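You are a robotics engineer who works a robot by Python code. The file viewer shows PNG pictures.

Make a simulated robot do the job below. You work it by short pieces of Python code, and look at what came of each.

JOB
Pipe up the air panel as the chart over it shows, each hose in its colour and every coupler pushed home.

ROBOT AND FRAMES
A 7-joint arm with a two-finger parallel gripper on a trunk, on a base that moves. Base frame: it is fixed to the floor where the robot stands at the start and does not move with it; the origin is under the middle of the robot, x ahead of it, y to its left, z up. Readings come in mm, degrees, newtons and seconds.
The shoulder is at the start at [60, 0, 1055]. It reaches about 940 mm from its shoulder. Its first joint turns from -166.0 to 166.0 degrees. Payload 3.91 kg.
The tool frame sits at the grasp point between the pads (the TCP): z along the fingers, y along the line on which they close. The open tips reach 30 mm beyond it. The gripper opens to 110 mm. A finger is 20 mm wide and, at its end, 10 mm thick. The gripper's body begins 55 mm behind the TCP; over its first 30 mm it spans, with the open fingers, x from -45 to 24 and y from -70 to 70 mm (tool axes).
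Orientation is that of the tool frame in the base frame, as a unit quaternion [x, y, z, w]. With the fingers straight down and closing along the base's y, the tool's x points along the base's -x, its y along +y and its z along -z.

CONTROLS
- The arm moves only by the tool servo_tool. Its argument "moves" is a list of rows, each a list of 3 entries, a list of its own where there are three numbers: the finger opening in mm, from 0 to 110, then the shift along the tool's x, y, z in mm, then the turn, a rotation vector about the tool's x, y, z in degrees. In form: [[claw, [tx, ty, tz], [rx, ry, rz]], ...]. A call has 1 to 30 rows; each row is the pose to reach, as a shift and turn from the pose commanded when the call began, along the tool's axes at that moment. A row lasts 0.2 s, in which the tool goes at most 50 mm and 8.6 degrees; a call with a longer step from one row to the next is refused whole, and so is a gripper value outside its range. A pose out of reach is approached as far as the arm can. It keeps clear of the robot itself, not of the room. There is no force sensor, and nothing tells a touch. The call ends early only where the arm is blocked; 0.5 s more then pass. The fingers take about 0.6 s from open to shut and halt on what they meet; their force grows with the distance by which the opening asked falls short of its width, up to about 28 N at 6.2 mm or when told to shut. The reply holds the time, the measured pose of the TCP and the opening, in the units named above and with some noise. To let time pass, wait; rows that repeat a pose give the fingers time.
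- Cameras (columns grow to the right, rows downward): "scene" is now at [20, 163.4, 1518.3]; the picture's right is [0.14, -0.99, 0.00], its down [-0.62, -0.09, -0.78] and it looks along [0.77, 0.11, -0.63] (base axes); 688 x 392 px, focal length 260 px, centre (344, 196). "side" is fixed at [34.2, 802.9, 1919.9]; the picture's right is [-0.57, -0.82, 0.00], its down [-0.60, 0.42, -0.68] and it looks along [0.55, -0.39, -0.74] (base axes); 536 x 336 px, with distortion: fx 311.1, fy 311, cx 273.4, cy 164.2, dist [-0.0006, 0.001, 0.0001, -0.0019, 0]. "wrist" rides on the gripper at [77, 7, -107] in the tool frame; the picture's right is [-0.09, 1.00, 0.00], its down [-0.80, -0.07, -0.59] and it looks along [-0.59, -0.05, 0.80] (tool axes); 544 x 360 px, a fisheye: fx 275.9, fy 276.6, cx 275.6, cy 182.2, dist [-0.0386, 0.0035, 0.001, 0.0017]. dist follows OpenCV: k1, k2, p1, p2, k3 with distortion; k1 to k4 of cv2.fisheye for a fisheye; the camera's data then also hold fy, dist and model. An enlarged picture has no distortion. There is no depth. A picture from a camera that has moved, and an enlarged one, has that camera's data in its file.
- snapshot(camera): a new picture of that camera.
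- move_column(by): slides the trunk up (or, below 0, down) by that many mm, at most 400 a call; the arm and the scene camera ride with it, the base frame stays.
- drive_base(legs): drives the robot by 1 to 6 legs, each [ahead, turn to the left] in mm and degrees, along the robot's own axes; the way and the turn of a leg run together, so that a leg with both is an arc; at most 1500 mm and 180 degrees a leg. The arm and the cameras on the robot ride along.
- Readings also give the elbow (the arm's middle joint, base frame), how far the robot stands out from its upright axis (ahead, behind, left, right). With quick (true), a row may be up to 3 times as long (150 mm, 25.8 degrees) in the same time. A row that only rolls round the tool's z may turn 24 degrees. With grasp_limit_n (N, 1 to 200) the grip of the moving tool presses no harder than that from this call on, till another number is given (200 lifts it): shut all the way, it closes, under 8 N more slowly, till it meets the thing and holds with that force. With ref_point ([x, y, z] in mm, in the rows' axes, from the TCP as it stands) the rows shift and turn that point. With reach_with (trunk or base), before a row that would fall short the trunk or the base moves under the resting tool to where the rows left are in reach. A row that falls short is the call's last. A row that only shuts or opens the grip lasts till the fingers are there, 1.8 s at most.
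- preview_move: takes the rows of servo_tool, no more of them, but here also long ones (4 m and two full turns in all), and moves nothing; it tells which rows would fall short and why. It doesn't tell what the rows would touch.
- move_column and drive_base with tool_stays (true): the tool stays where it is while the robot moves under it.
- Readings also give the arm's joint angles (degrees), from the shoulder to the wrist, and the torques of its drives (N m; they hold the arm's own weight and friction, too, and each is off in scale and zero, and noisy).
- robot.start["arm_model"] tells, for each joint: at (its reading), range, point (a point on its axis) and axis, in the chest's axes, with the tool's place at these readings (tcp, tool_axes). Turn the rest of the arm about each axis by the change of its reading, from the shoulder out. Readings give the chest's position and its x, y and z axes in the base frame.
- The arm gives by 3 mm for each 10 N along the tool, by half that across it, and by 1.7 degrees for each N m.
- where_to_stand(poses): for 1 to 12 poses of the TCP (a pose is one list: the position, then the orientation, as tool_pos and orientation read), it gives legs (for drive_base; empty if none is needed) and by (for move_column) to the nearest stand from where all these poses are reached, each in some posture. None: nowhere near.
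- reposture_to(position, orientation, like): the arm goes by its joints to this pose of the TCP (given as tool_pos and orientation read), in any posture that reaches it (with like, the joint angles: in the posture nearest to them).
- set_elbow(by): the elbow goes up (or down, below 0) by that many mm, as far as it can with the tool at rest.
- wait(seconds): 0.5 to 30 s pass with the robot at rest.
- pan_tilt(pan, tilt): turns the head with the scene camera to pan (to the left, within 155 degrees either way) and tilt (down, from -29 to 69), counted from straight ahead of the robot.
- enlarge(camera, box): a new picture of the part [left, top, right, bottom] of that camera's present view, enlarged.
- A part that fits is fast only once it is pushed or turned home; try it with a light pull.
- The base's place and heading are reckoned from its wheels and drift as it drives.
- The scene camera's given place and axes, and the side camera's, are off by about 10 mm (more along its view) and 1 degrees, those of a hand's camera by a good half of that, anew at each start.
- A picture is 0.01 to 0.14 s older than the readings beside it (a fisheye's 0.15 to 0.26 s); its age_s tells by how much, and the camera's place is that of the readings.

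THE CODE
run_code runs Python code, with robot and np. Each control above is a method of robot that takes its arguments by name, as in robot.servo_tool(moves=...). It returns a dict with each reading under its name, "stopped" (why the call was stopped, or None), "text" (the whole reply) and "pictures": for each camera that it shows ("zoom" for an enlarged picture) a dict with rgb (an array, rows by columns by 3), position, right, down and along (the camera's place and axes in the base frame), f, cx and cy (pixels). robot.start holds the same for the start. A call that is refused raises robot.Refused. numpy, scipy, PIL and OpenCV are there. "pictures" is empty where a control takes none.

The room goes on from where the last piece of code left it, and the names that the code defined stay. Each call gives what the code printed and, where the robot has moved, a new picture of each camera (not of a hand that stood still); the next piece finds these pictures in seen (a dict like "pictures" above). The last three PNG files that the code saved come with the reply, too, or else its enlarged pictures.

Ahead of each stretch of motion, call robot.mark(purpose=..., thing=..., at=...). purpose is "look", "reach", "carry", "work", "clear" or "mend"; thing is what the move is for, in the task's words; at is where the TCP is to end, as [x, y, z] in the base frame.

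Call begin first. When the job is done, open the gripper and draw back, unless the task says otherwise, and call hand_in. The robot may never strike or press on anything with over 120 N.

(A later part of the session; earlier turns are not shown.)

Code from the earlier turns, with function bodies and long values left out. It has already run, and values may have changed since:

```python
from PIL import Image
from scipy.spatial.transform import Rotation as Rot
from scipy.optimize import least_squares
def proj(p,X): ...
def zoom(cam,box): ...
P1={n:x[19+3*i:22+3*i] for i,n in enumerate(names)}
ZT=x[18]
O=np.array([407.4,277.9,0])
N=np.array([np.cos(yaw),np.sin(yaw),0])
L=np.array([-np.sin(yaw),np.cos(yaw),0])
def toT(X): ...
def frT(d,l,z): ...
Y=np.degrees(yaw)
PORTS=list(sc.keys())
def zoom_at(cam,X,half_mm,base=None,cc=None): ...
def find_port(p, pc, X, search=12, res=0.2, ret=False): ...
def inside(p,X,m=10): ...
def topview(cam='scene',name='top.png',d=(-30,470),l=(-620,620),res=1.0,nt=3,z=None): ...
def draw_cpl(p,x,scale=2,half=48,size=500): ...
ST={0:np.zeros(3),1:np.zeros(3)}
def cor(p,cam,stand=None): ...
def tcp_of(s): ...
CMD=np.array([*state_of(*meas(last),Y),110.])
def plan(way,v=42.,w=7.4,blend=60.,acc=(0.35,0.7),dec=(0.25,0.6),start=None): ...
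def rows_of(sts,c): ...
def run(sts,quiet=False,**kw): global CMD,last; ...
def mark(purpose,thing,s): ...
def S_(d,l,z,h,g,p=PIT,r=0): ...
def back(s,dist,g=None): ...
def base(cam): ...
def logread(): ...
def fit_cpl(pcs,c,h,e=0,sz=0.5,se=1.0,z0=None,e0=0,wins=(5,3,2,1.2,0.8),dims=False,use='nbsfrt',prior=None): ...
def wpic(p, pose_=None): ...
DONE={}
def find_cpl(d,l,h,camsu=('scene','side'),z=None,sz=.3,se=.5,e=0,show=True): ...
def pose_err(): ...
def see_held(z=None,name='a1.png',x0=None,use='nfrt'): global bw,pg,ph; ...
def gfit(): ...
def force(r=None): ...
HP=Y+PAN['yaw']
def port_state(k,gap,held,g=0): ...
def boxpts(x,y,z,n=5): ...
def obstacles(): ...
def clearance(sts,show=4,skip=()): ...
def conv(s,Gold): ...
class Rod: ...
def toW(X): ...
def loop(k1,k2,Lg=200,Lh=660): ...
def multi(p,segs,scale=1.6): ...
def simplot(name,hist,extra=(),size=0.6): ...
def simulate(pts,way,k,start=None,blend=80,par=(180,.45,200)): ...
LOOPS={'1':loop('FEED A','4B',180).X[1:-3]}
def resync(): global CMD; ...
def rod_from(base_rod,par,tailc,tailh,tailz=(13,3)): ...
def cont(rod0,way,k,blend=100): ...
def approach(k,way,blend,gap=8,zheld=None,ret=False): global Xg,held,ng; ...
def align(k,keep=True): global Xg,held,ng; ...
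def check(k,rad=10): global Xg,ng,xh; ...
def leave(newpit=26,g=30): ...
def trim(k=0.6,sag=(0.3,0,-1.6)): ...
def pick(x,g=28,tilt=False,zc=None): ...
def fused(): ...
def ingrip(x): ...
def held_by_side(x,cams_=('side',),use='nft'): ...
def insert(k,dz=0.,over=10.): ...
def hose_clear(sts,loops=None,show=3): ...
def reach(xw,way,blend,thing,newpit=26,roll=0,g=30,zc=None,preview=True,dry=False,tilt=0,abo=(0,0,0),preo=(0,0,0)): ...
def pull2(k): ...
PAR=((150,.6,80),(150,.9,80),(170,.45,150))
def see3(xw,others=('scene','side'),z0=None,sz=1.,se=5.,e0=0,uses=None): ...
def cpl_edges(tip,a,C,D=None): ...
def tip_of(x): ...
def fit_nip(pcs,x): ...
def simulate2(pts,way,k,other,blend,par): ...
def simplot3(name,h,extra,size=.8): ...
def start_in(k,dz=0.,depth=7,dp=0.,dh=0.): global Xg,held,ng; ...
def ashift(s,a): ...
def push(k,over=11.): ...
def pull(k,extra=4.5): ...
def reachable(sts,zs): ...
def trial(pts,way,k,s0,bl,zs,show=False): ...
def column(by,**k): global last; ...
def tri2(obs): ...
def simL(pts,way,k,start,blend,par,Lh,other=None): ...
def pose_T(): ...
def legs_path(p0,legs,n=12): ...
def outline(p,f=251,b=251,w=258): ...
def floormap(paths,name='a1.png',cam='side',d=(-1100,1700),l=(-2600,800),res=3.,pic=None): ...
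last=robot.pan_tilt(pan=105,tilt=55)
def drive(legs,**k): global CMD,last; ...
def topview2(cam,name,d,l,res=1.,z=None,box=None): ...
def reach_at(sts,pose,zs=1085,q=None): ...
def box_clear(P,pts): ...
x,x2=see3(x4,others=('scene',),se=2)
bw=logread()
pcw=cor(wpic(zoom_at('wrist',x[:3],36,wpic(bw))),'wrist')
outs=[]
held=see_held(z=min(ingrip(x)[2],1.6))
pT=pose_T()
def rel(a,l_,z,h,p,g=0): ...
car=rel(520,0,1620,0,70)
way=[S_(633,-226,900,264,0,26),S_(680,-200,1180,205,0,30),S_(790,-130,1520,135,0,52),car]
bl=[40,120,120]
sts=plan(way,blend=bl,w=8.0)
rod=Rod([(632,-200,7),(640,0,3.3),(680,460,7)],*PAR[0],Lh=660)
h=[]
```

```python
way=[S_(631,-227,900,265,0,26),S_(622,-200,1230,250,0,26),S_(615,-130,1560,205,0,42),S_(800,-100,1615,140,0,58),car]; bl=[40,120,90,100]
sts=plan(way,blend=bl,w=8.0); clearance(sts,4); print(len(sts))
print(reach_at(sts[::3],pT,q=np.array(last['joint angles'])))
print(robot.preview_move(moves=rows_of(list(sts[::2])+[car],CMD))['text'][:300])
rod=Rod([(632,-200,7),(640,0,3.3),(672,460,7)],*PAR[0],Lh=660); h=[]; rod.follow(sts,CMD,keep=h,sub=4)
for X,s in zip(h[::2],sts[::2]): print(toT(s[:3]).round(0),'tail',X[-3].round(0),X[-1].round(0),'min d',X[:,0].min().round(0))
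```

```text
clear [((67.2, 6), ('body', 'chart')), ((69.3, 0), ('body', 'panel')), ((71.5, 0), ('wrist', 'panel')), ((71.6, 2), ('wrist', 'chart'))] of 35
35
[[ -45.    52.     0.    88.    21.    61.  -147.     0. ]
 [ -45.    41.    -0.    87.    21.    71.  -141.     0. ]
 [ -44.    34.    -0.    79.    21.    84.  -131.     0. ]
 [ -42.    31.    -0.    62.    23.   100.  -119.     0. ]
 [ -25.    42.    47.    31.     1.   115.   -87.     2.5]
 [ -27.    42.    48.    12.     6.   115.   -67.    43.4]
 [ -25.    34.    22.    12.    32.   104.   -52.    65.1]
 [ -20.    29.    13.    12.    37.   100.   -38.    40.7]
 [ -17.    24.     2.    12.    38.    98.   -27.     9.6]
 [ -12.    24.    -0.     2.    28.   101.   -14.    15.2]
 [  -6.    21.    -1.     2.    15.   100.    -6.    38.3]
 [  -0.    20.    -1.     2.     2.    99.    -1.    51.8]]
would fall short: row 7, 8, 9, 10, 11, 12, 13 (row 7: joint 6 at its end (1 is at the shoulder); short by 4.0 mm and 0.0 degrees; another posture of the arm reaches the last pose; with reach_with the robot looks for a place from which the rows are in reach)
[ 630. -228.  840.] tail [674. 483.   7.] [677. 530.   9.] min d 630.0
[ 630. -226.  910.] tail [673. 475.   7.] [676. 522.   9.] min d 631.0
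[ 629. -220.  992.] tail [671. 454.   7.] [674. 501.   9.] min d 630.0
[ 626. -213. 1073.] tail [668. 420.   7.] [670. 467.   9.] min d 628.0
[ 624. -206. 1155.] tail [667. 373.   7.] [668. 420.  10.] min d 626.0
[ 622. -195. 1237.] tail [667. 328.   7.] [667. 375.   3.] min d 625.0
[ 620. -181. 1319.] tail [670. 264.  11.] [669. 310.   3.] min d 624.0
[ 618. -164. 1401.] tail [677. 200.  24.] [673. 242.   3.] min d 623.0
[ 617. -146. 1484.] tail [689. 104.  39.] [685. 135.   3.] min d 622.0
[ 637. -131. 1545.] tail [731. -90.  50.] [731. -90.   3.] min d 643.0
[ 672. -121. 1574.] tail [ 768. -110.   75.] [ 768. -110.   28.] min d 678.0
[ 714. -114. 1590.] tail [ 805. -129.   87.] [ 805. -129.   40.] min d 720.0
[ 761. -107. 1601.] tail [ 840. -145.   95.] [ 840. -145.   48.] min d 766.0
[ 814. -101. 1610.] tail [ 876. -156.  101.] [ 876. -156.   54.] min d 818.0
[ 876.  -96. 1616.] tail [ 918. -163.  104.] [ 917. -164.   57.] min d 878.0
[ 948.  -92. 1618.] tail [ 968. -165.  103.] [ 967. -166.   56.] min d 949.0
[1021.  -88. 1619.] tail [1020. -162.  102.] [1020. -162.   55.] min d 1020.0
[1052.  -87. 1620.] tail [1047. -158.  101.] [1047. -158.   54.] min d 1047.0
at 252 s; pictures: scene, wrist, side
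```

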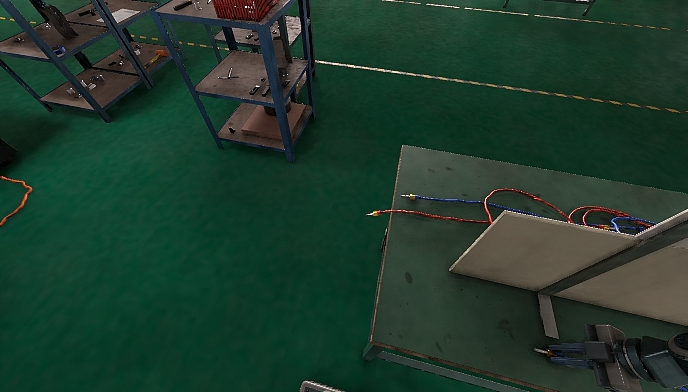

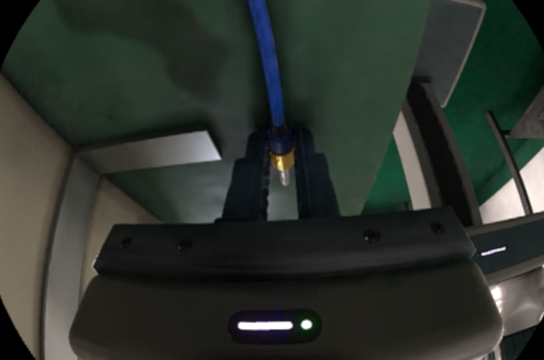

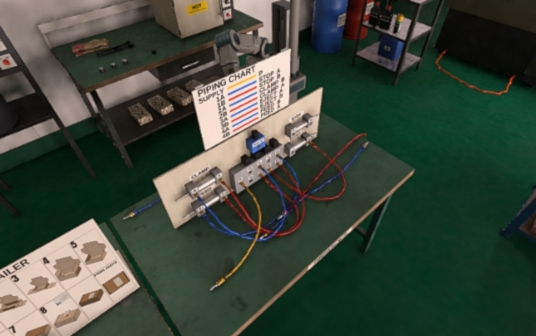

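```python
way=[S_(631,-232,900,264,0,27),S_(622,-290,1170,228,0,42),S_(610,-330,1590,175,0,74),S_(850,-170,1620,120,0,72),car]; bl=[40,120,80,100]
sts=plan(way,blend=bl,w=8.0); clearance(sts,4); print(len(sts))
print(reach_at(sts[::3],pT,q=np.array(last['joint angles'])))
print(robot.preview_move(moves=rows_of(list(sts[::2])+[car],CMD))['text'][:300])
rod=Rod([(632,-200,7),(640,0,3.3),(672,460,7)],*PAR[0],Lh=660); h=[]; rod.follow(sts,CMD,keep=h,sub=4)
for X,s in zip(h[::2],sts[::2]): print(toT(s[:3]).round(0),'tail',X[-3].round(0),X[-1].round(0),'min d',X[:,0].min().round(0))
```

```text
clear [((69.4, 0), ('body', 'panel')), ((71.8, 0), ('wrist', 'panel')), ((76.2, 2), ('wrist', 'chart')), ((80.0, 5), ('body', 'chart'))] of 32
32
[[ -45.   52.    0.   88.   22.   61. -147.    0.]
 [ -44.   40.    0.   91.   25.   70. -139.    0.]
 [ -42.   27.   -0.   94.   35.   77. -125.    0.]
 [ -40.   14.   -0.   95.   45.   81. -109.    0.]
 [ -39.    4.   -0.   93.   54.   80.  -91.    0.]
 [ -40.   -5.    0.   87.   59.   72.  -72.    0.]
 [ -44.  -10.    0.   78.   50.   59.  -48.    0.]
 [ -37.  -16.    0.   77.   33.   54.  -30.    0.]
 [ -26.  -18.    0.   75.   18.   53.  -16.    0.]
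 [ -12.  -16.   -0.   71.    8.   54.   -7.    0.]
 [  -1.  -11.   -0.   66.    1.   55.   -1.    0.]]
every row is in reach
[ 630. -229.  840.] tail [674. 483.   7.] [677. 530.   9.] min d 630.0
[ 630. -235.  909.] tail [672. 466.   7.] [676. 513.   9.] min d 631.0
[ 628. -252.  991.] tail [668. 421.   7.] [669. 468.   9.] min d 630.0
[ 625. -269. 1072.] tail [666. 359.   7.] [665. 406.   9.] min d 628.0
[ 623. -284. 1155.] tail [669. 284.   7.] [666. 331.  10.] min d 627.0
[ 620. -296. 1238.] tail [675. 206.   7.] [671. 253.   6.] min d 625.0
[ 618. -304. 1321.] tail [682. 110.   7.] [679. 157.   3.] min d 623.0
[ 615. -312. 1405.] tail [687.  20.  19.] [685.  64.   3.] min d 620.0
[ 613. -320. 1489.] tail [690. -89.  34.] [689. -53.   3.] min d 618.0
[ 624. -319. 1568.] tail [ 691. -276.   50.] [ 691. -270.    3.] min d 629.0
[ 678. -285. 1598.] tail [ 734. -310.   77.] [ 734. -310.   30.] min d 682.0
[ 746. -239. 1607.] tail [ 794. -282.   86.] [ 793. -282.   39.] min d 749.0
[ 816. -195. 1615.] tail [ 852. -251.   95.] [ 852. -251.   47.] min d 819.0
[ 895. -153. 1619.] tail [ 915. -219.  100.] [ 915. -219.   53.] min d 896.0
[ 976. -118. 1620.] tail [ 981. -189.  101.] [ 981. -190.   54.] min d 977.0
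[1041.  -91. 1620.] tail [1036. -163.  101.] [1036. -164.   54.] min d 1036.0
at 252 s; pictures: scene, wrist, side
```

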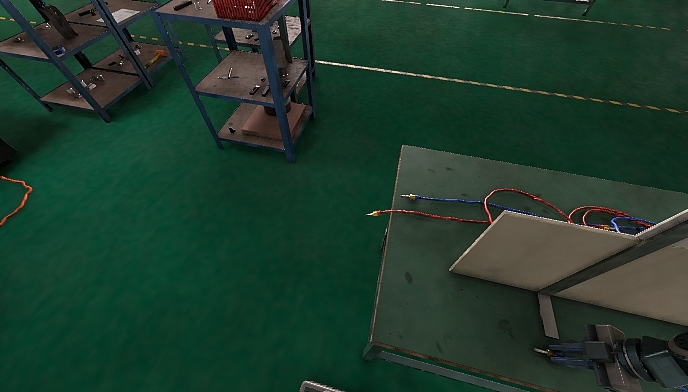

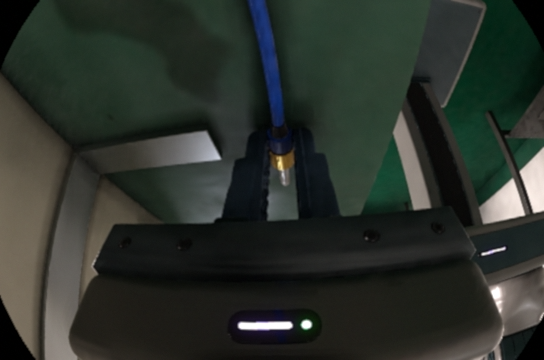

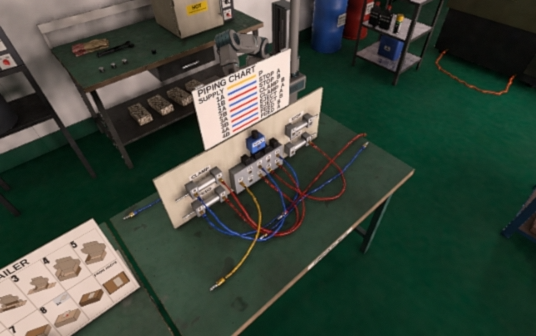

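```python
way=[S_(630,-232,900,264,0,27),S_(614,-290,1170,229,0,42),S_(598,-335,1590,176,0,74),S_(850,-170,1620,120,0,72),car]
sts=plan(way,blend=bl,w=8.3,v=47); clearance(sts,2); print(len(sts))
t=robot.preview_move(moves=rows_of(list(sts[::2])+[car],CMD))['text']; print(t[:200])
if 'every row' in t:
    mark('carry','blue hose to port 3A',port_state('3A',8,held)); r=run(sts); trim(.5); print(last['stands out'])
    held=see_held(z=held[2],x0=held)
```

```text
clear [((69.3, 0), ('body', 'panel')), ((71.7, 0), ('wrist', 'panel'))] of 29
29
every row is in reach
t 257.8 stop None at [1053.16  -84.55 1618.65] hpr [87.6  69.95  0.25] err [ 1.58  2.15 -1.35] [ 0.23 -0.05  0.25] w 13.5 q [48.7, -12.7, 31.3, 65.5, 23.4, 56.6, -13.1]
trim [1.03 1.67 0.37 0.16 0.01 0.23]
[524.0, 258.0, 264.0, 258.0]
held [1.86 0.08 1.15 0.51 1.01] 0.98 tip [37.15  0.39  1.77]
at 258 s; pictures: scene, wrist, side, a1.png
```

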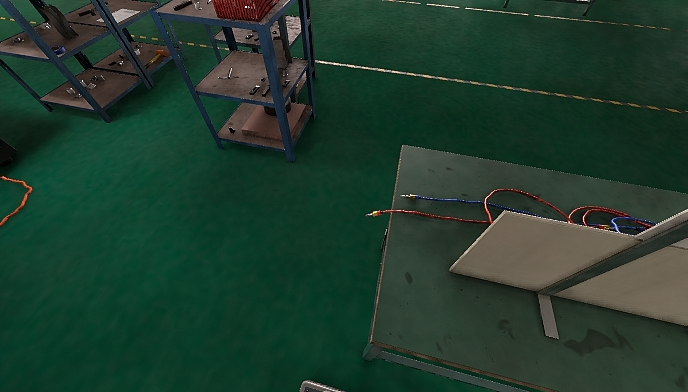

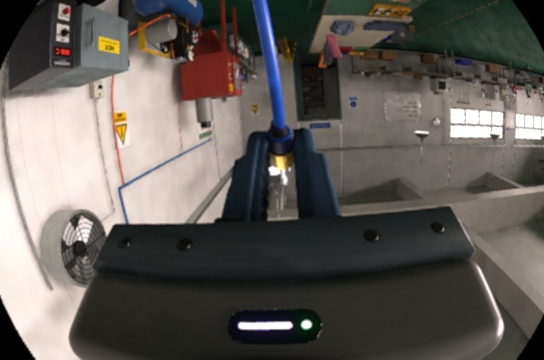

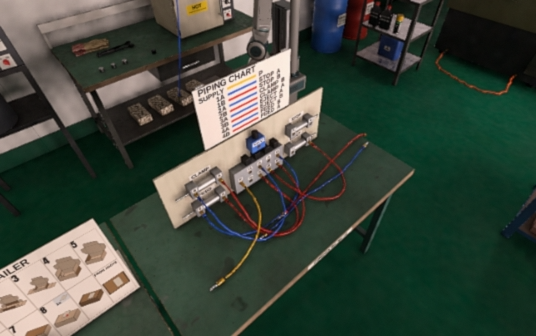

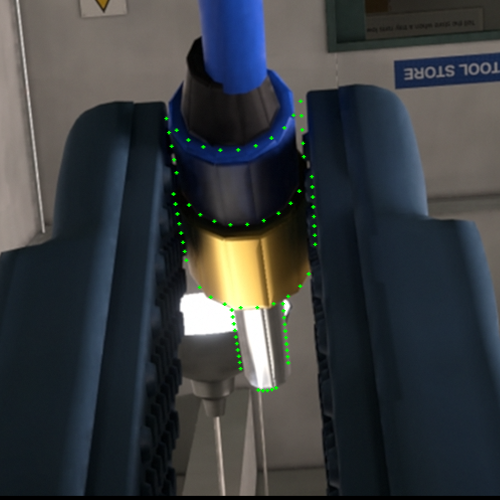

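```python
LG=[[-150,0],[-365,-88],[-770,0],[-660,-91]]; P=legs_path(pose_T(),LG); print(P[::12])
print(box_clear(P,[(690,-642),(660,-590),(320,-700),(-8,-618),(-575,-1340)]))
mark('carry','blue hose to port 3A',port_state('3A',8,held)); r=drive(LG)
topview2('scene','a1.png',(-80,500),(-700,660),res=1.)
```

```text
[[1027.71 -606.15   87.37]
 [1020.83 -755.99   87.37]
 [ 780.65 -982.88   -0.63]
 [  10.7  -974.41   -0.63]
 [-400.42 -546.75  -91.63]]
[76, 108, 18, 92, 257]
t 271.4 stop None pose [-407.93 -497.71  -95.93]
perr [ 1.62  0.36 -1.76]
at 272 s; pictures: scene, wrist, side, a1.png
```

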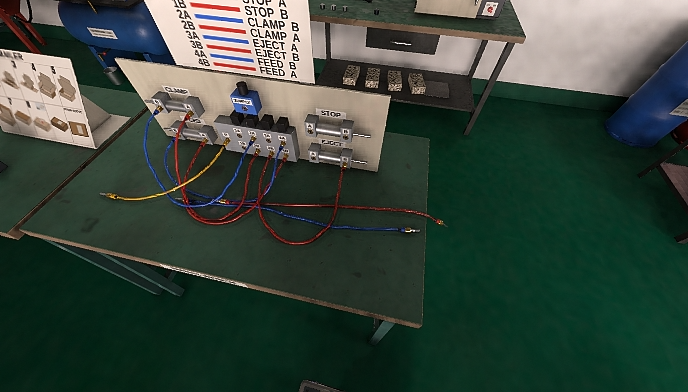

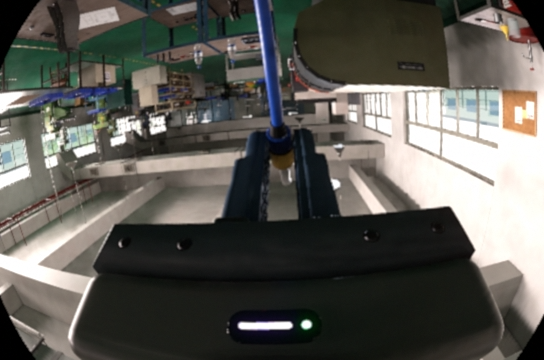

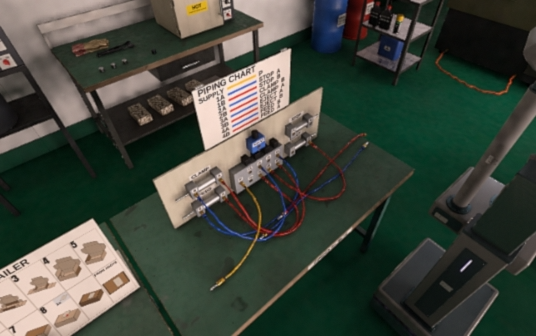

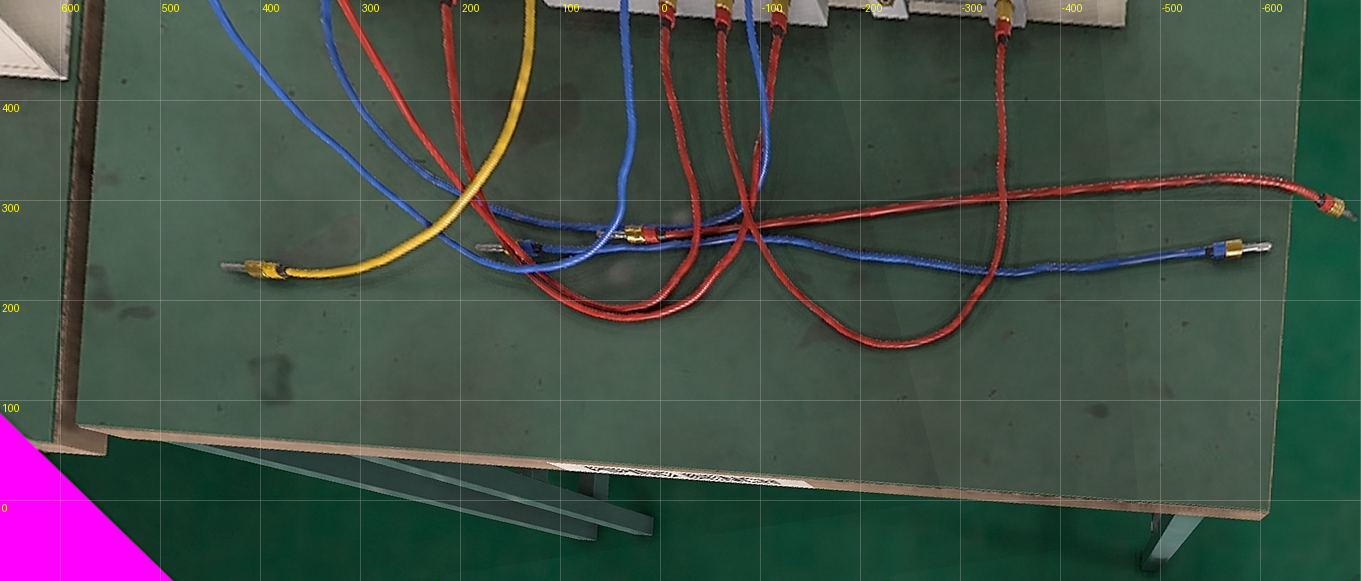

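```python
def retable(dd,dl,dth,about=(0,0)):
    # move the model (table, ports, side camera) by a turn about a table point and a shift, in table axes
    global O,N,L,Y,HP
    c=frT(about[0],about[1],0); Rz=Rot.from_euler('z',dth,degrees=True).as_matrix(); t=dd*N+dl*L; T=lambda X:c+Rz@(np.array(X,float)-c)+t
    for k in P1: P1[k]=T(P1[k])
    c0=np.array([148,256,0.]); s=ST[0]; nc=T(c0+[s[0],s[1],0]); ST[0]=np.array([nc[0]-c0[0],nc[1]-c0[1],s[2]+dth])
    O=T(O); N=Rz@N; L=Rz@L; Y+=dth; HP+=dth
SAVE=dict(O=O.copy(),N=N.copy(),L=L.copy(),Y=Y,HP=HP,P1={k:v.copy() for k,v in P1.items()},ST0=ST[0].copy())
retable(30,-17,-4.2,about=(0,0))
def scene_ports(search=10,keys=None):
    b=base('scene'); obs=[]
    for k in keys or [k for k in PORTS if k not in DONE]:
        if not inside(cor(b,'scene'),P1[k],10): continue
        p=zoom_at('scene',P1[k],45,b); pc=cor(p,'scene'); o=find_port(p,pc,P1[k],search=search,ret=True)
        if o[0] is not None and o[1]>0.45: obs.append((k,pc,o[0])); print(k,round(o[1],2),(toT(o[3])-toT(P1[k]))[1:])
    return obs
obs=scene_ports(); print(pose_T())
```

```text
1A 0.72 [ 9.86 -2.23]
1B 0.71 [ 9.81 -2.47]
SUPPLY 0.76 [ 9.39 -1.49]
3A 0.71 [ 9.1  -1.58]
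STOP A 0.72 [ 8.45 -0.5 ]
STOP B 0.73 [8.29 0.12]
EJECT A 0.72 [ 8.55 -0.6 ]
[-401.55 -511.5   -91.73]
at 277 s; pictures: 1012_zoom.png, 1013_zoom.png, 1014_zoom.png
```

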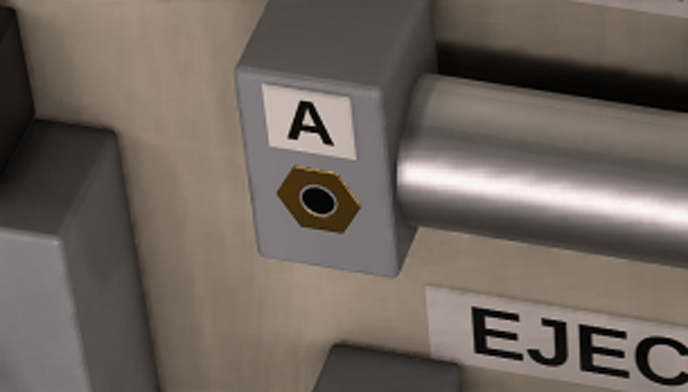

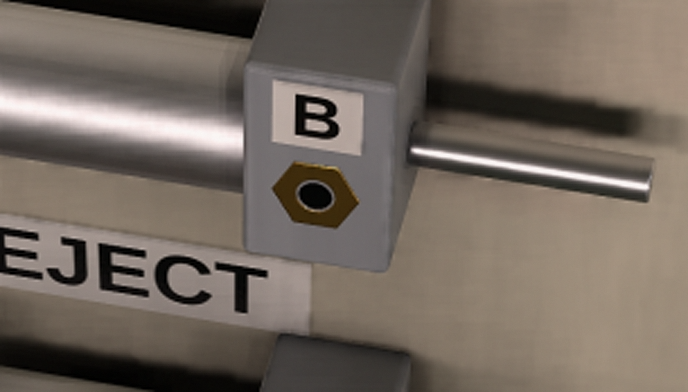

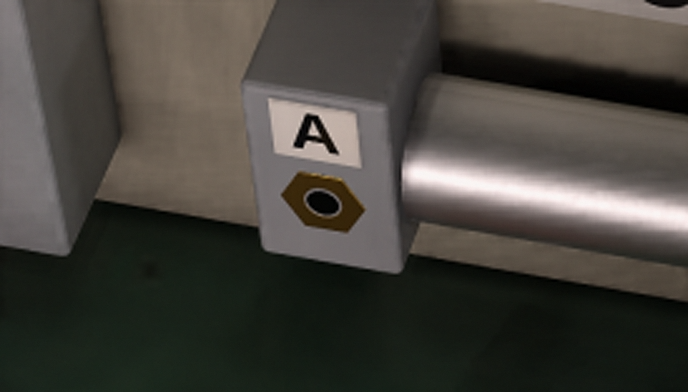

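```python
def fit_stand(obs,apply=True):
    c=frT(432,-100,0)
    def f(v):
        Rz=Rot.from_euler('z',v[2],degrees=True).as_matrix(); r=[]
        for k,pc,uv in obs:
            X=c+Rz@(P1[k]-c)+v[0]*N+v[1]*L; r.append((proj(pc,X)[0]-uv)*np.linalg.norm(X-pc['position'])/pc['f'])
        return np.concatenate(r)
    s=least_squares(f,np.zeros(3)); print('fit',s.x,'res',s.fun.round(2),'sd',np.sqrt(np.diag(np.linalg.inv(s.jac.T@s.jac)))*.3)
    if apply: retable(*s.x,about=(432,-100))
fit_stand(obs); print(pose_T())
sr=S_(319,-644,799.7,-86,40,-7); sy=S_(180,412,826,95,30)
for l_ in (-120,-160,-200,-240):
    for d_ in (-260,-230):
        print((d_,l_),reach_at([back(sr,60)],(d_,l_,0)).tolist(),reach_at([back(sy,100)],(d_,l_,0)).tolist())
Image.fromarray(base('scene')['rgb']).save('a1.png')
```

```text
fit [-1.22  8.16  0.35] res [-0.08 -0.06 -0.15 -0.1  -0.1  -0.03 -0.04 -0.05  0.08  0.03  0.15  0.06  0.17  0.06] sd [0.15 0.12 0.06]
[-402.89 -514.55  -92.08]
(-260, -120) [[47.0, 84.0, 2.0, 12.0, 2.0, 86.0, 39.0, 19.6]] [[-44.0, 41.0, 0.0, 95.0, 38.0, 33.0, -81.0, 0.0]]
(-230, -120) [[49.0, 84.0, 1.0, 12.0, 4.0, 89.0, 37.0, 5.5]] [[-46.0, 38.0, 0.0, 100.0, 40.0, 30.0, -82.0, 0.0]]
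(-260, -160) [[45.0, 81.0, 0.0, 17.0, 5.0, 87.0, 41.0, 0.0]] [[-47.0, 44.0, 0.0, 88.0, 35.0, 35.0, -74.0, 0.0]]
(-230, -160) [[46.0, 70.0, 0.0, 40.0, 5.0, 75.0, 38.0, 0.0]] [[-49.0, 42.0, 0.0, 93.0, 36.0, 32.0, -75.0, 0.0]]
(-260, -200) [[42.0, 68.0, 0.0, 44.0, 5.0, 73.0, 42.0, 0.0]] [[-50.0, 48.0, 0.0, 80.0, 31.0, 37.0, -68.0, 0.0]]
(-230, -200) [[44.0, 63.0, 0.0, 54.0, 5.0, 68.0, 40.0, 0.0]] [[-52.0, 45.0, 0.0, 85.0, 32.0, 34.0, -68.0, 0.0]]
(-260, -240) [[40.0, 62.0, 0.0, 56.0, 5.0, 66.0, 44.0, 0.0]] [[-52.0, 53.0, 0.0, 71.0, 27.0, 40.0, -62.0, 0.0]]
(-230, -240) [[42.0, 58.0, 0.0, 65.0, 6.0, 62.0, 42.0, 0.0]] [[-54.0, 50.0, 0.0, 76.0, 28.0, 37.0, -61.0, 0.0]]
at 281 s; pictures: a1.png
```

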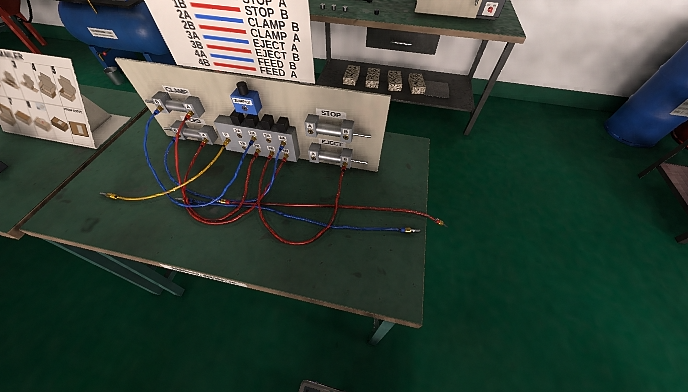

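```python
LG=[[-425,0],[205,92]]; P=legs_path(pose_T(),LG); print(P[::12]); print(box_clear(P,[(40,-540),(40,540)]))
r=drive(LG)
robot.mark(purpose='look',thing='the panel',at=[float(v) for v in tcp_of(CMD)])
last=robot.pan_tilt(pan=0,tilt=42); logread()
obs=scene_ports(search=14); Image.fromarray(base('scene')['rgb']).resize((1376,784)).save('a1.png')
```

```text
[[-402.89 -514.55  -92.08]
 [-387.46  -89.83  -92.08]
 [-259.96 -222.24   -0.08]]
[73, 415]
t 287.8 stop None pose [-255.13 -220.73    1.22]
perr [ 4.06 -4.24 -1.34]
1A 0.73 [ 0.82 -2.04]
1B 0.72 [ 0.64 -2.21]
SUPPLY 0.81 [ 0.65 -1.52]
3A 0.73 [ 0.56 -1.72]
STOP A 0.78 [ 0.24 -1.12]
STOP B 0.8 [ 0.2  -0.82]
EJECT A 0.78 [ 0.19 -1.31]
at 290 s; pictures: scene, wrist, side, a1.png
```

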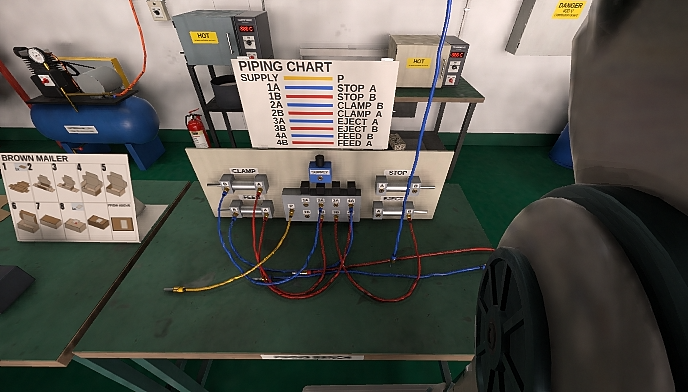

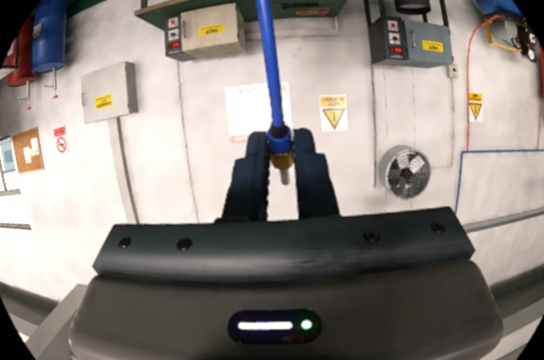

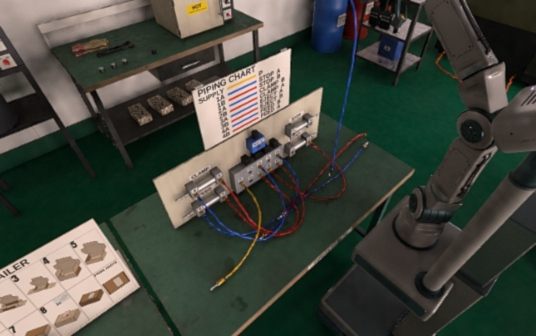

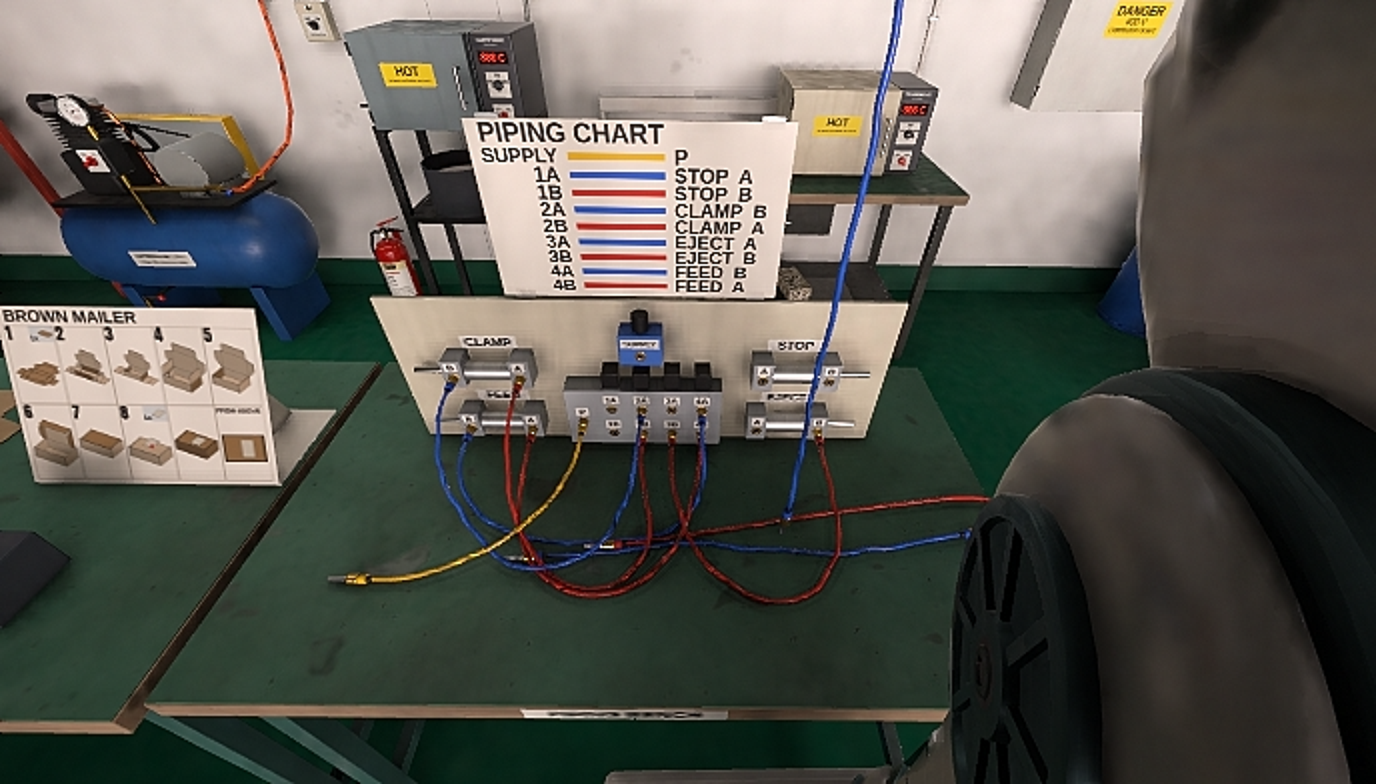

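```python
fit_stand(obs); pT=pose_T(); print(pT); resync(); print(toT(CMD[:3]),CMD[3]-Y)
if CMD[3]-Y>180: CMD[3]-=360
c0=toT(CMD[:3]); pts=[(c0[0]-25,c0[1],775),(c0[0]-70,c0[1],650),(c0[0]-72,c0[1],125)]
WAY=[S_(205,-520,1570,-30,0,65),S_(290,-260,1250,0,0,45),S_(345,-70,1020,0,0,28)]; BL=[100,150,60,20]
HS=[]
for par in PAR:
    h,sts=simL(pts,WAY,'3A',CMD,BL,par,660); HS.append(h)
print(reach_at(sts[::3],pT))
for X,s in zip(HS[0][::2],sts[::2]): print(toT(s[:3]).round(0),'tail',X[-3].round(0),X[-1].round(0),'min d',X[:,0].min().round(0))
simplot('a1.png',HS,extra=list(LOOPS.values())+[[(232,36),(300,-350),(322,-640)],[(208,165),(238,-90),(218,-320),(257,-560)]])
```

```text
fit [-1.66  0.44  0.19] res [-0.03 -0.01 -0.22 -0.   -0.   -0.02  0.06 -0.02  0.06 -0.02  0.12 -0.03  0.01  0.01] sd [0.17 0.11 0.07]
[-253.87 -218.85    1.03]
[ 270.2  -214.47 1619.46] 0.8024006743303356
30 tail (array([ 141., -397.,    7.]), -67)
30 tail (array([ 141., -391.,    7.]), -81)
30 tail (array([ 102., -426.,    7.]), -63)
[[  3. -10.  -0.  66.   2.  55.  -1.   0.]
 [ 20. -12.  -0.  70.   8.  55.  -7.   0.]
 [ 37.  -9.  -0.  71.  13.  54. -13.   0.]
 [ 33. -13.   0.  89.  14.  47. -16.   0.]
 [ 22. -15.   0. 103.  12.  40. -15.   0.]
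 [ 11. -12.   0. 113.   7.  33. -10.   0.]
 [ -2.  -4.   0. 118.  -4.  26.   6.   0.]
 [-12.   9.  -0. 117. -18.  23.  28.   0.]
 [-19.  24.  -0. 112. -26.  20.  43.   0.]
 [-18.  34.  -0. 105. -29.  18.  45.   0.]]
[ 267. -229. 1617.] tail [ 196. -225.  100.] [ 196. -225.   54.] min d 196.0
[ 252. -300. 1606.] tail [ 182. -282.   89.] [ 182. -281.   43.] min d 181.0
[ 234. -383. 1592.] tail [ 164. -354.   77.] [ 164. -354.   31.] min d 164.0
[ 217. -464. 1573.] tail [ 149. -425.   59.] [ 149. -424.   13.] min d 148.0
[ 223. -464. 1501.] tail [ 118. -425.   37.] [ 147. -431.    2.] min d 46.0
[ 241. -411. 1436.] tail [ 129. -393.   19.] [ 148. -431.    3.] min d 80.0
[ 258. -359. 1372.] tail [ 140. -388.    7.] [ 148. -433.    3.] min d 116.0
[ 275. -307. 1308.] tail [ 140. -389.    7.] [ 144. -434.   11.] min d 128.0
[ 291. -255. 1244.] tail [ 140. -390.    7.] [ 144. -435.   10.] min d 124.0
[ 306. -203. 1181.] tail [ 140. -390.    7.] [ 144. -436.    9.] min d 121.0
[ 322. -151. 1118.] tail [ 140. -391.    7.] [ 144. -436.    9.] min d 118.0
[ 336. -100. 1056.] tail [ 140. -392.    7.] [ 144. -437.    9.] min d 114.0
[351. -63. 984.] tail [ 141. -392.    7.] [ 145. -438.    9.] min d 109.0
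[376. -51. 929.] tail [ 141. -395.    7.] [ 146. -440.    9.] min d 96.0
[406. -51. 927.] tail [ 142. -397.    7.] [ 155. -440.    9.] min d 80.0
at 290 s; pictures: a1.png
```

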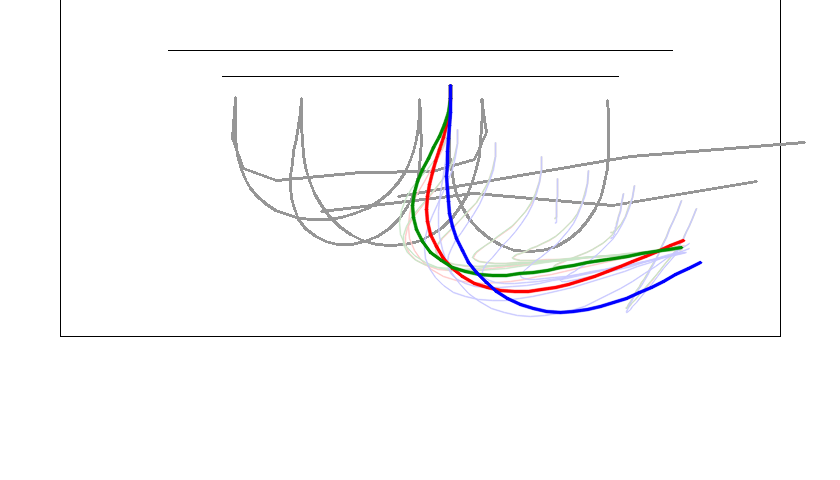

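```python
WAY=[S_(212,-570,1570,-35,0,65),S_(292,-290,1250,-3,0,45),S_(345,-75,1020,0,0,28)]; BL=[100,150,60]
for par in PAR: h,sts=simL(pts,WAY,'3A',CMD,BL+[20],par,660)
hose_clear(sts); clearance(sts[:-2],3)
t=robot.preview_move(moves=rows_of(list(sts[::2]),CMD))['text']; print(t[:200])
if 'every row' in t:
    mark('carry','blue hose to port 3A',port_state('3A',8,held)); approach('3A',WAY,BL)
```

```text
31 tail (array([ 150., -437.,    7.]), -71)
31 tail (array([ 149., -431.,    7.]), -82)
31 tail (array([ 126., -460.,    7.]), -62)
hoses [((28.1, 29), ('finger', '3')), ((28.1, 29), ('finger', '5')), ((47.1, 29), ('finger', '4'))]
clear [((27.8, 28), ('finger', 'cpl2A')), ((28.1, 28), ('finger', 'cpl4A')), ((40.8, 28), ('finger', 'manifold'))] of 29
every row is in reach
clear [((27.5, 27), ('finger', 'cpl4A')), ((28.5, 27), ('finger', 'cpl2A')), ((41.3, 27), ('finger', 'manifold'))] of 28
t 296.2 stop None at [386.06 -54.12 924.02] hpr [-0.42 25.9   0.  ] err [ 0.4  -2.19 -1.98] [-0.13 -0.1   0.  ] w 13.5 q [6.1, 38.5, 32.7, 105.9, -66.0, 29.8, 73.5]
t 296.7 stop None at [385.95 -54.21 924.29] hpr [-0.42 26.13 -0.  ] err [ 0.29 -2.28 -1.71] [-0.13  0.13 -0.  ] w 13.5 q [6.1, 38.4, 32.7, 106.0, -66.0, 29.8, 73.5]
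held [1.82 0.05 1.15 0.78 2.51] 0.98 tip [37.08  0.53  2.7 ]
ports ['1A', '1B', '3A', 'EJECT A'] corr [-0.05 -0.87 -1.54  0.05  0.02 -0.05] port in grip [48.18  2.65  2.41] axis h,e [ 0.08 -0.02]
port - tip [11.09  2.11 -0.29] perr [-0.46 -2.09 -1.48]
at 297 s; pictures: scene, wrist, side, a1.png
```

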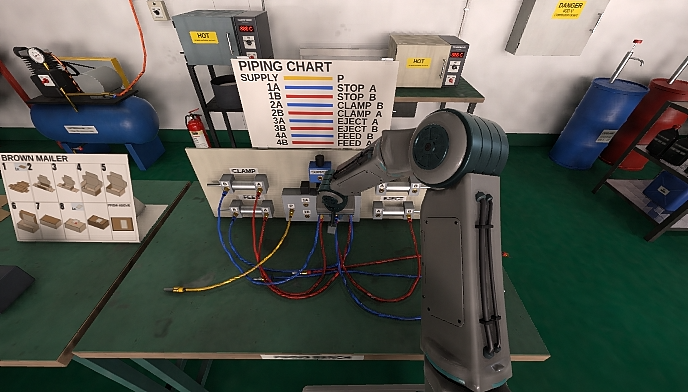

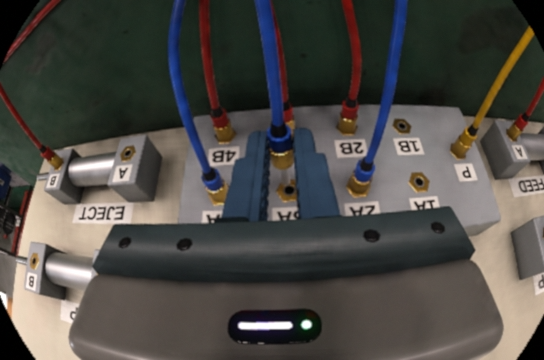

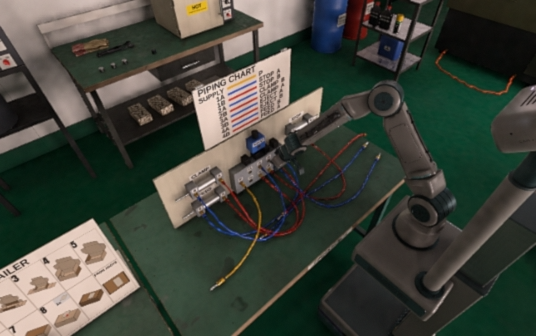

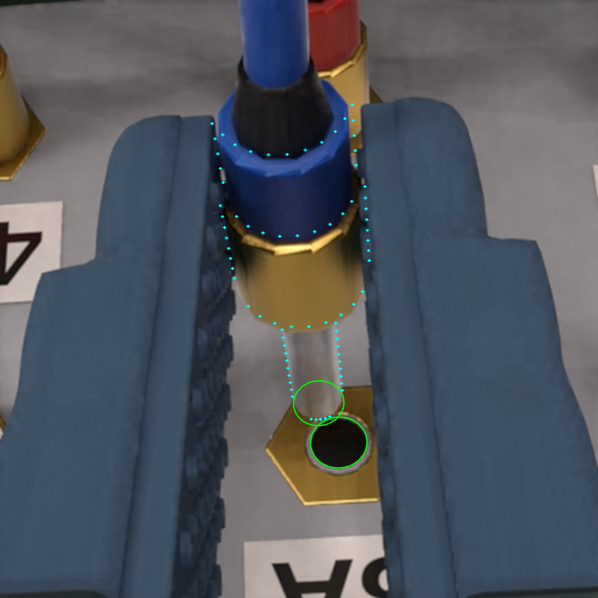

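```python
gap=insert('3A',dz=0.2,over=11)
if -3.5<gap<1.0: pull2('3A')
```

```text
t 299.2 stop None at [426.16 -51.59 926.31] hpr [-0.51 24.48 -0.41] err [-10.37  -1.52   0.4 ] [-0.23 -1.52 -0.41] w 13.5 q [6.8, 44.4, 35.0, 95.4, -60.4, 35.5, 63.7]
held [ 1.2  -0.04  1.15  0.24  4.45] 0.95 tip [36.39  0.11  3.89]
ports ['1A', '1B', 'EJECT A'] corr [-0.26 -1.24 -0.56  0.04 -0.01 -0.02] port in grip [ 7.62 -0.23  1.29] axis h,e [0.25 1.44]
perr [-11.57  -0.96   0.67] F [-26.12  -5.75   3.63]
port x - collar front 0.4210581299400218
t 300.3 stop None at [424.97 -51.11 926.4 ] hpr [-0.39 26.49  0.1 ] err [ 5.01 -1.12  0.49] [-0.1   0.49  0.1 ] w 13.5 q [5.9, 42.6, 33.0, 98.1, -63.1, 32.2, 67.4]
held [1.4  0.   1.15 0.24 4.21] 0.97 tip [36.61  0.15  3.74]
ports ['1A', '1B', 'EJECT A'] corr [-0.17 -1.14 -0.67  0.05 -0.01 -0.01] port in grip [ 7.67 -0.2   1.26] axis h,e [ 0.11 -0.46]
perr [ 5.   -1.19  0.36] F [15.18  1.13  1.07]
moved out 0.05067725916072163
at 300 s; pictures: scene, wrist, side, a1.png
```

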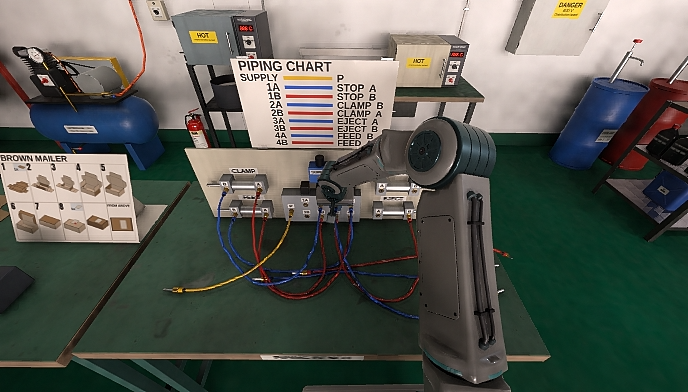

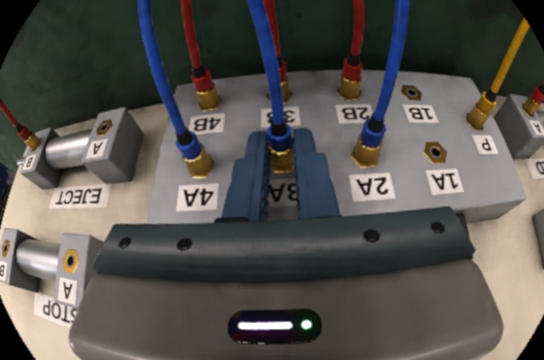

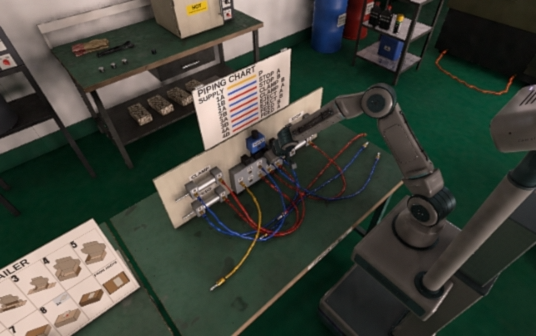

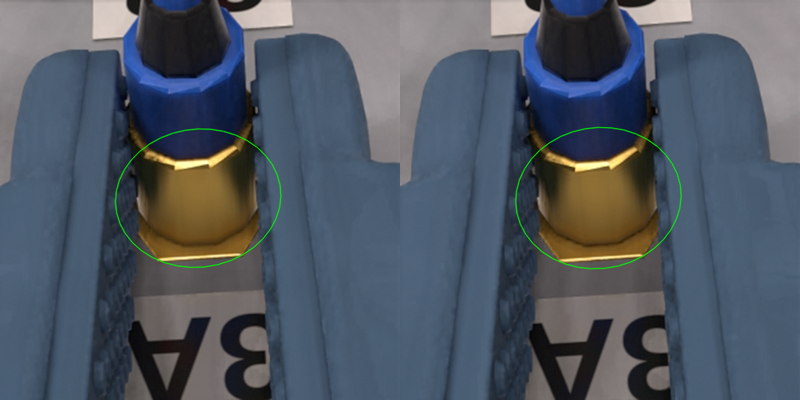

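```python
DONE['3A']=1; retable(1.3,0,0)
topview('side','a2.png',d=(-30,470),l=(-700,300),res=0.8)
```

```text
at 300 s; pictures: a2.png
```

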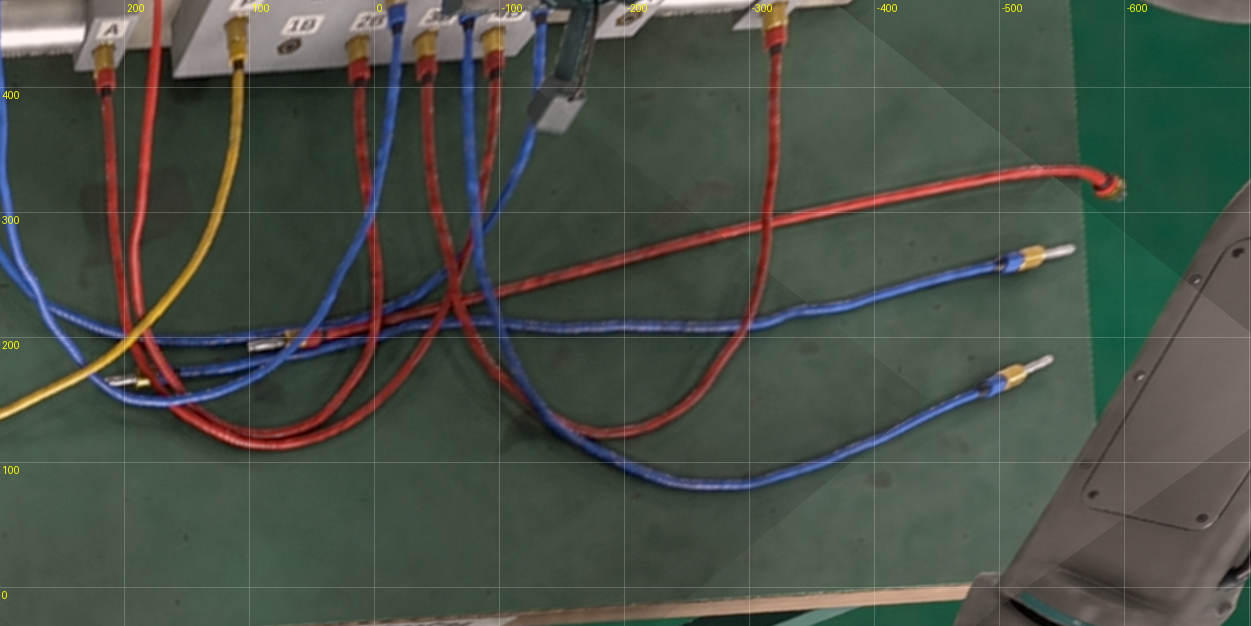

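```python
def zoom_at(cam,X,half_mm,base=None,cc=None):
    p=base if base is not None else robot.snapshot(camera=cam)['pictures'][cam]
    pc=cor(p,cam); uv=proj(pc,X)[0]; d=np.linalg.norm(np.array(X)-pc['position'])
    h=max(half_mm/d*p['f'],8); H,W=p['rgb'].shape[:2]
    box=[max(0,uv[0]-h),max(0,uv[1]-h),min(W,uv[0]+h),min(H,uv[1]+h)]
    return zoom(cam,box)
topview2('side','a2.png',(-30,470),(-700,300),res=0.8,z=ZT+6)
xw=find_cpl(168,-538,-68,camsu=('side',))
```

```text
coupler [ 164.95 -537.17  825.65] h -68.9 e -0.0 q 0.88
at 300 s; pictures: a2.png, a1.png
```

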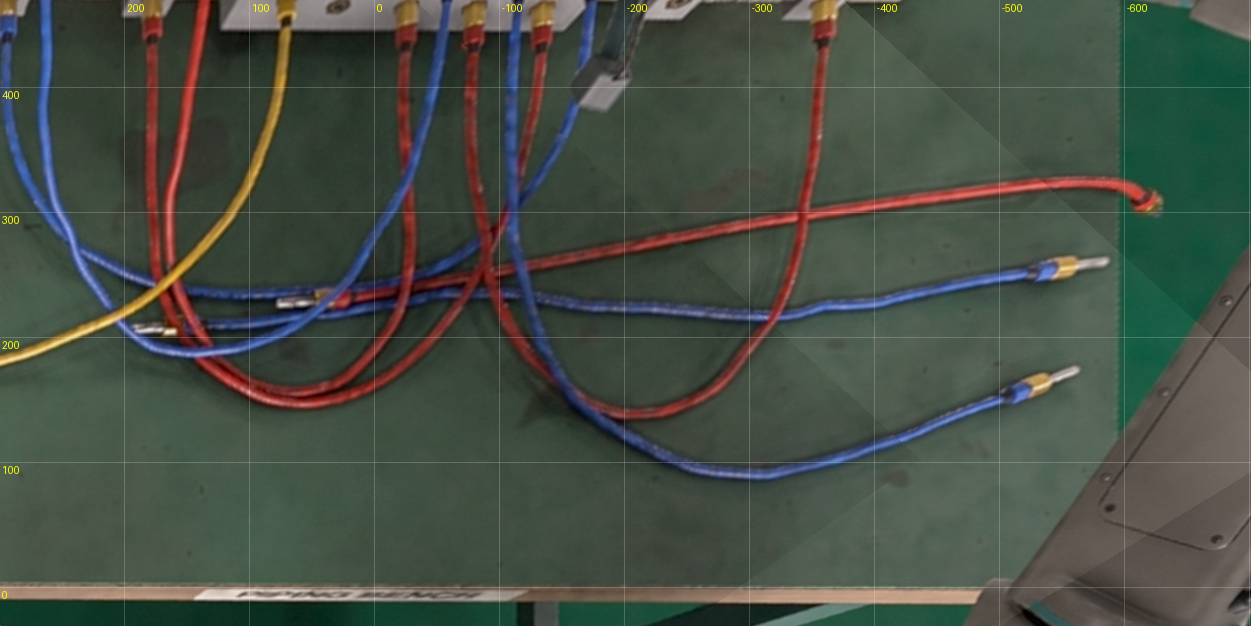

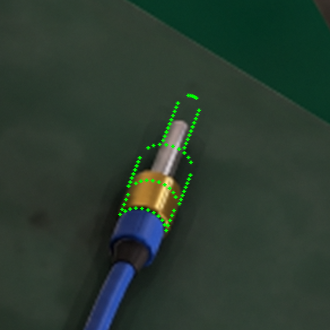

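```python
xw=find_cpl(162,-528,-68,camsu=('side',))
r=reach(xw,lambda a:[S_(260,-300,1030,-35,30)],[150],'free end of the blue hose for EJECT A')
if r: x,x2=see3(xw,others=('side',),se=2); print(last['joint angles'])
```

```text
coupler [ 160.3  -525.44  825.66] h -68.6 e 0.5 q 0.79
clear [((58.1, 0), ('finger', 'cpl4A')), ((65.4, 0), ('finger', 'coils')), ((68.6, 0), ('finger', 'manifold')), ((70.6, 0), ('finger', 'cpl3A'))] of 15
hoses [((21.2, 0), ('finger', '5')), ((23.4, 0), ('finger', '3')), ((59.5, 0), ('finger', '4'))]
every row is in reach
t 304.8 stop None at [ 153.33 -508.26  863.46] hpr [-68.26  26.03  -0.05] err [ 0.55 -2.02 -0.29] [ 0.33  0.03 -0.05] w 30.7 q [36.6, 29.9, 4.7, 132.9, -103.7, 17.8, 137.0]
trim [-0.3  -1.28  1.09  0.31  0.01 -0.1 ]
wrist [ 158.81 -524.68  827.  ] -69.0 0.7 0.91
all [ 159.11 -524.24  827.1 ] -67.1 0.2 0.77
[36.6, 29.9, 4.7, 132.9, -103.7, 17.8, 137.0]
at 305 s; pictures: scene, wrist, side, a1.png
```

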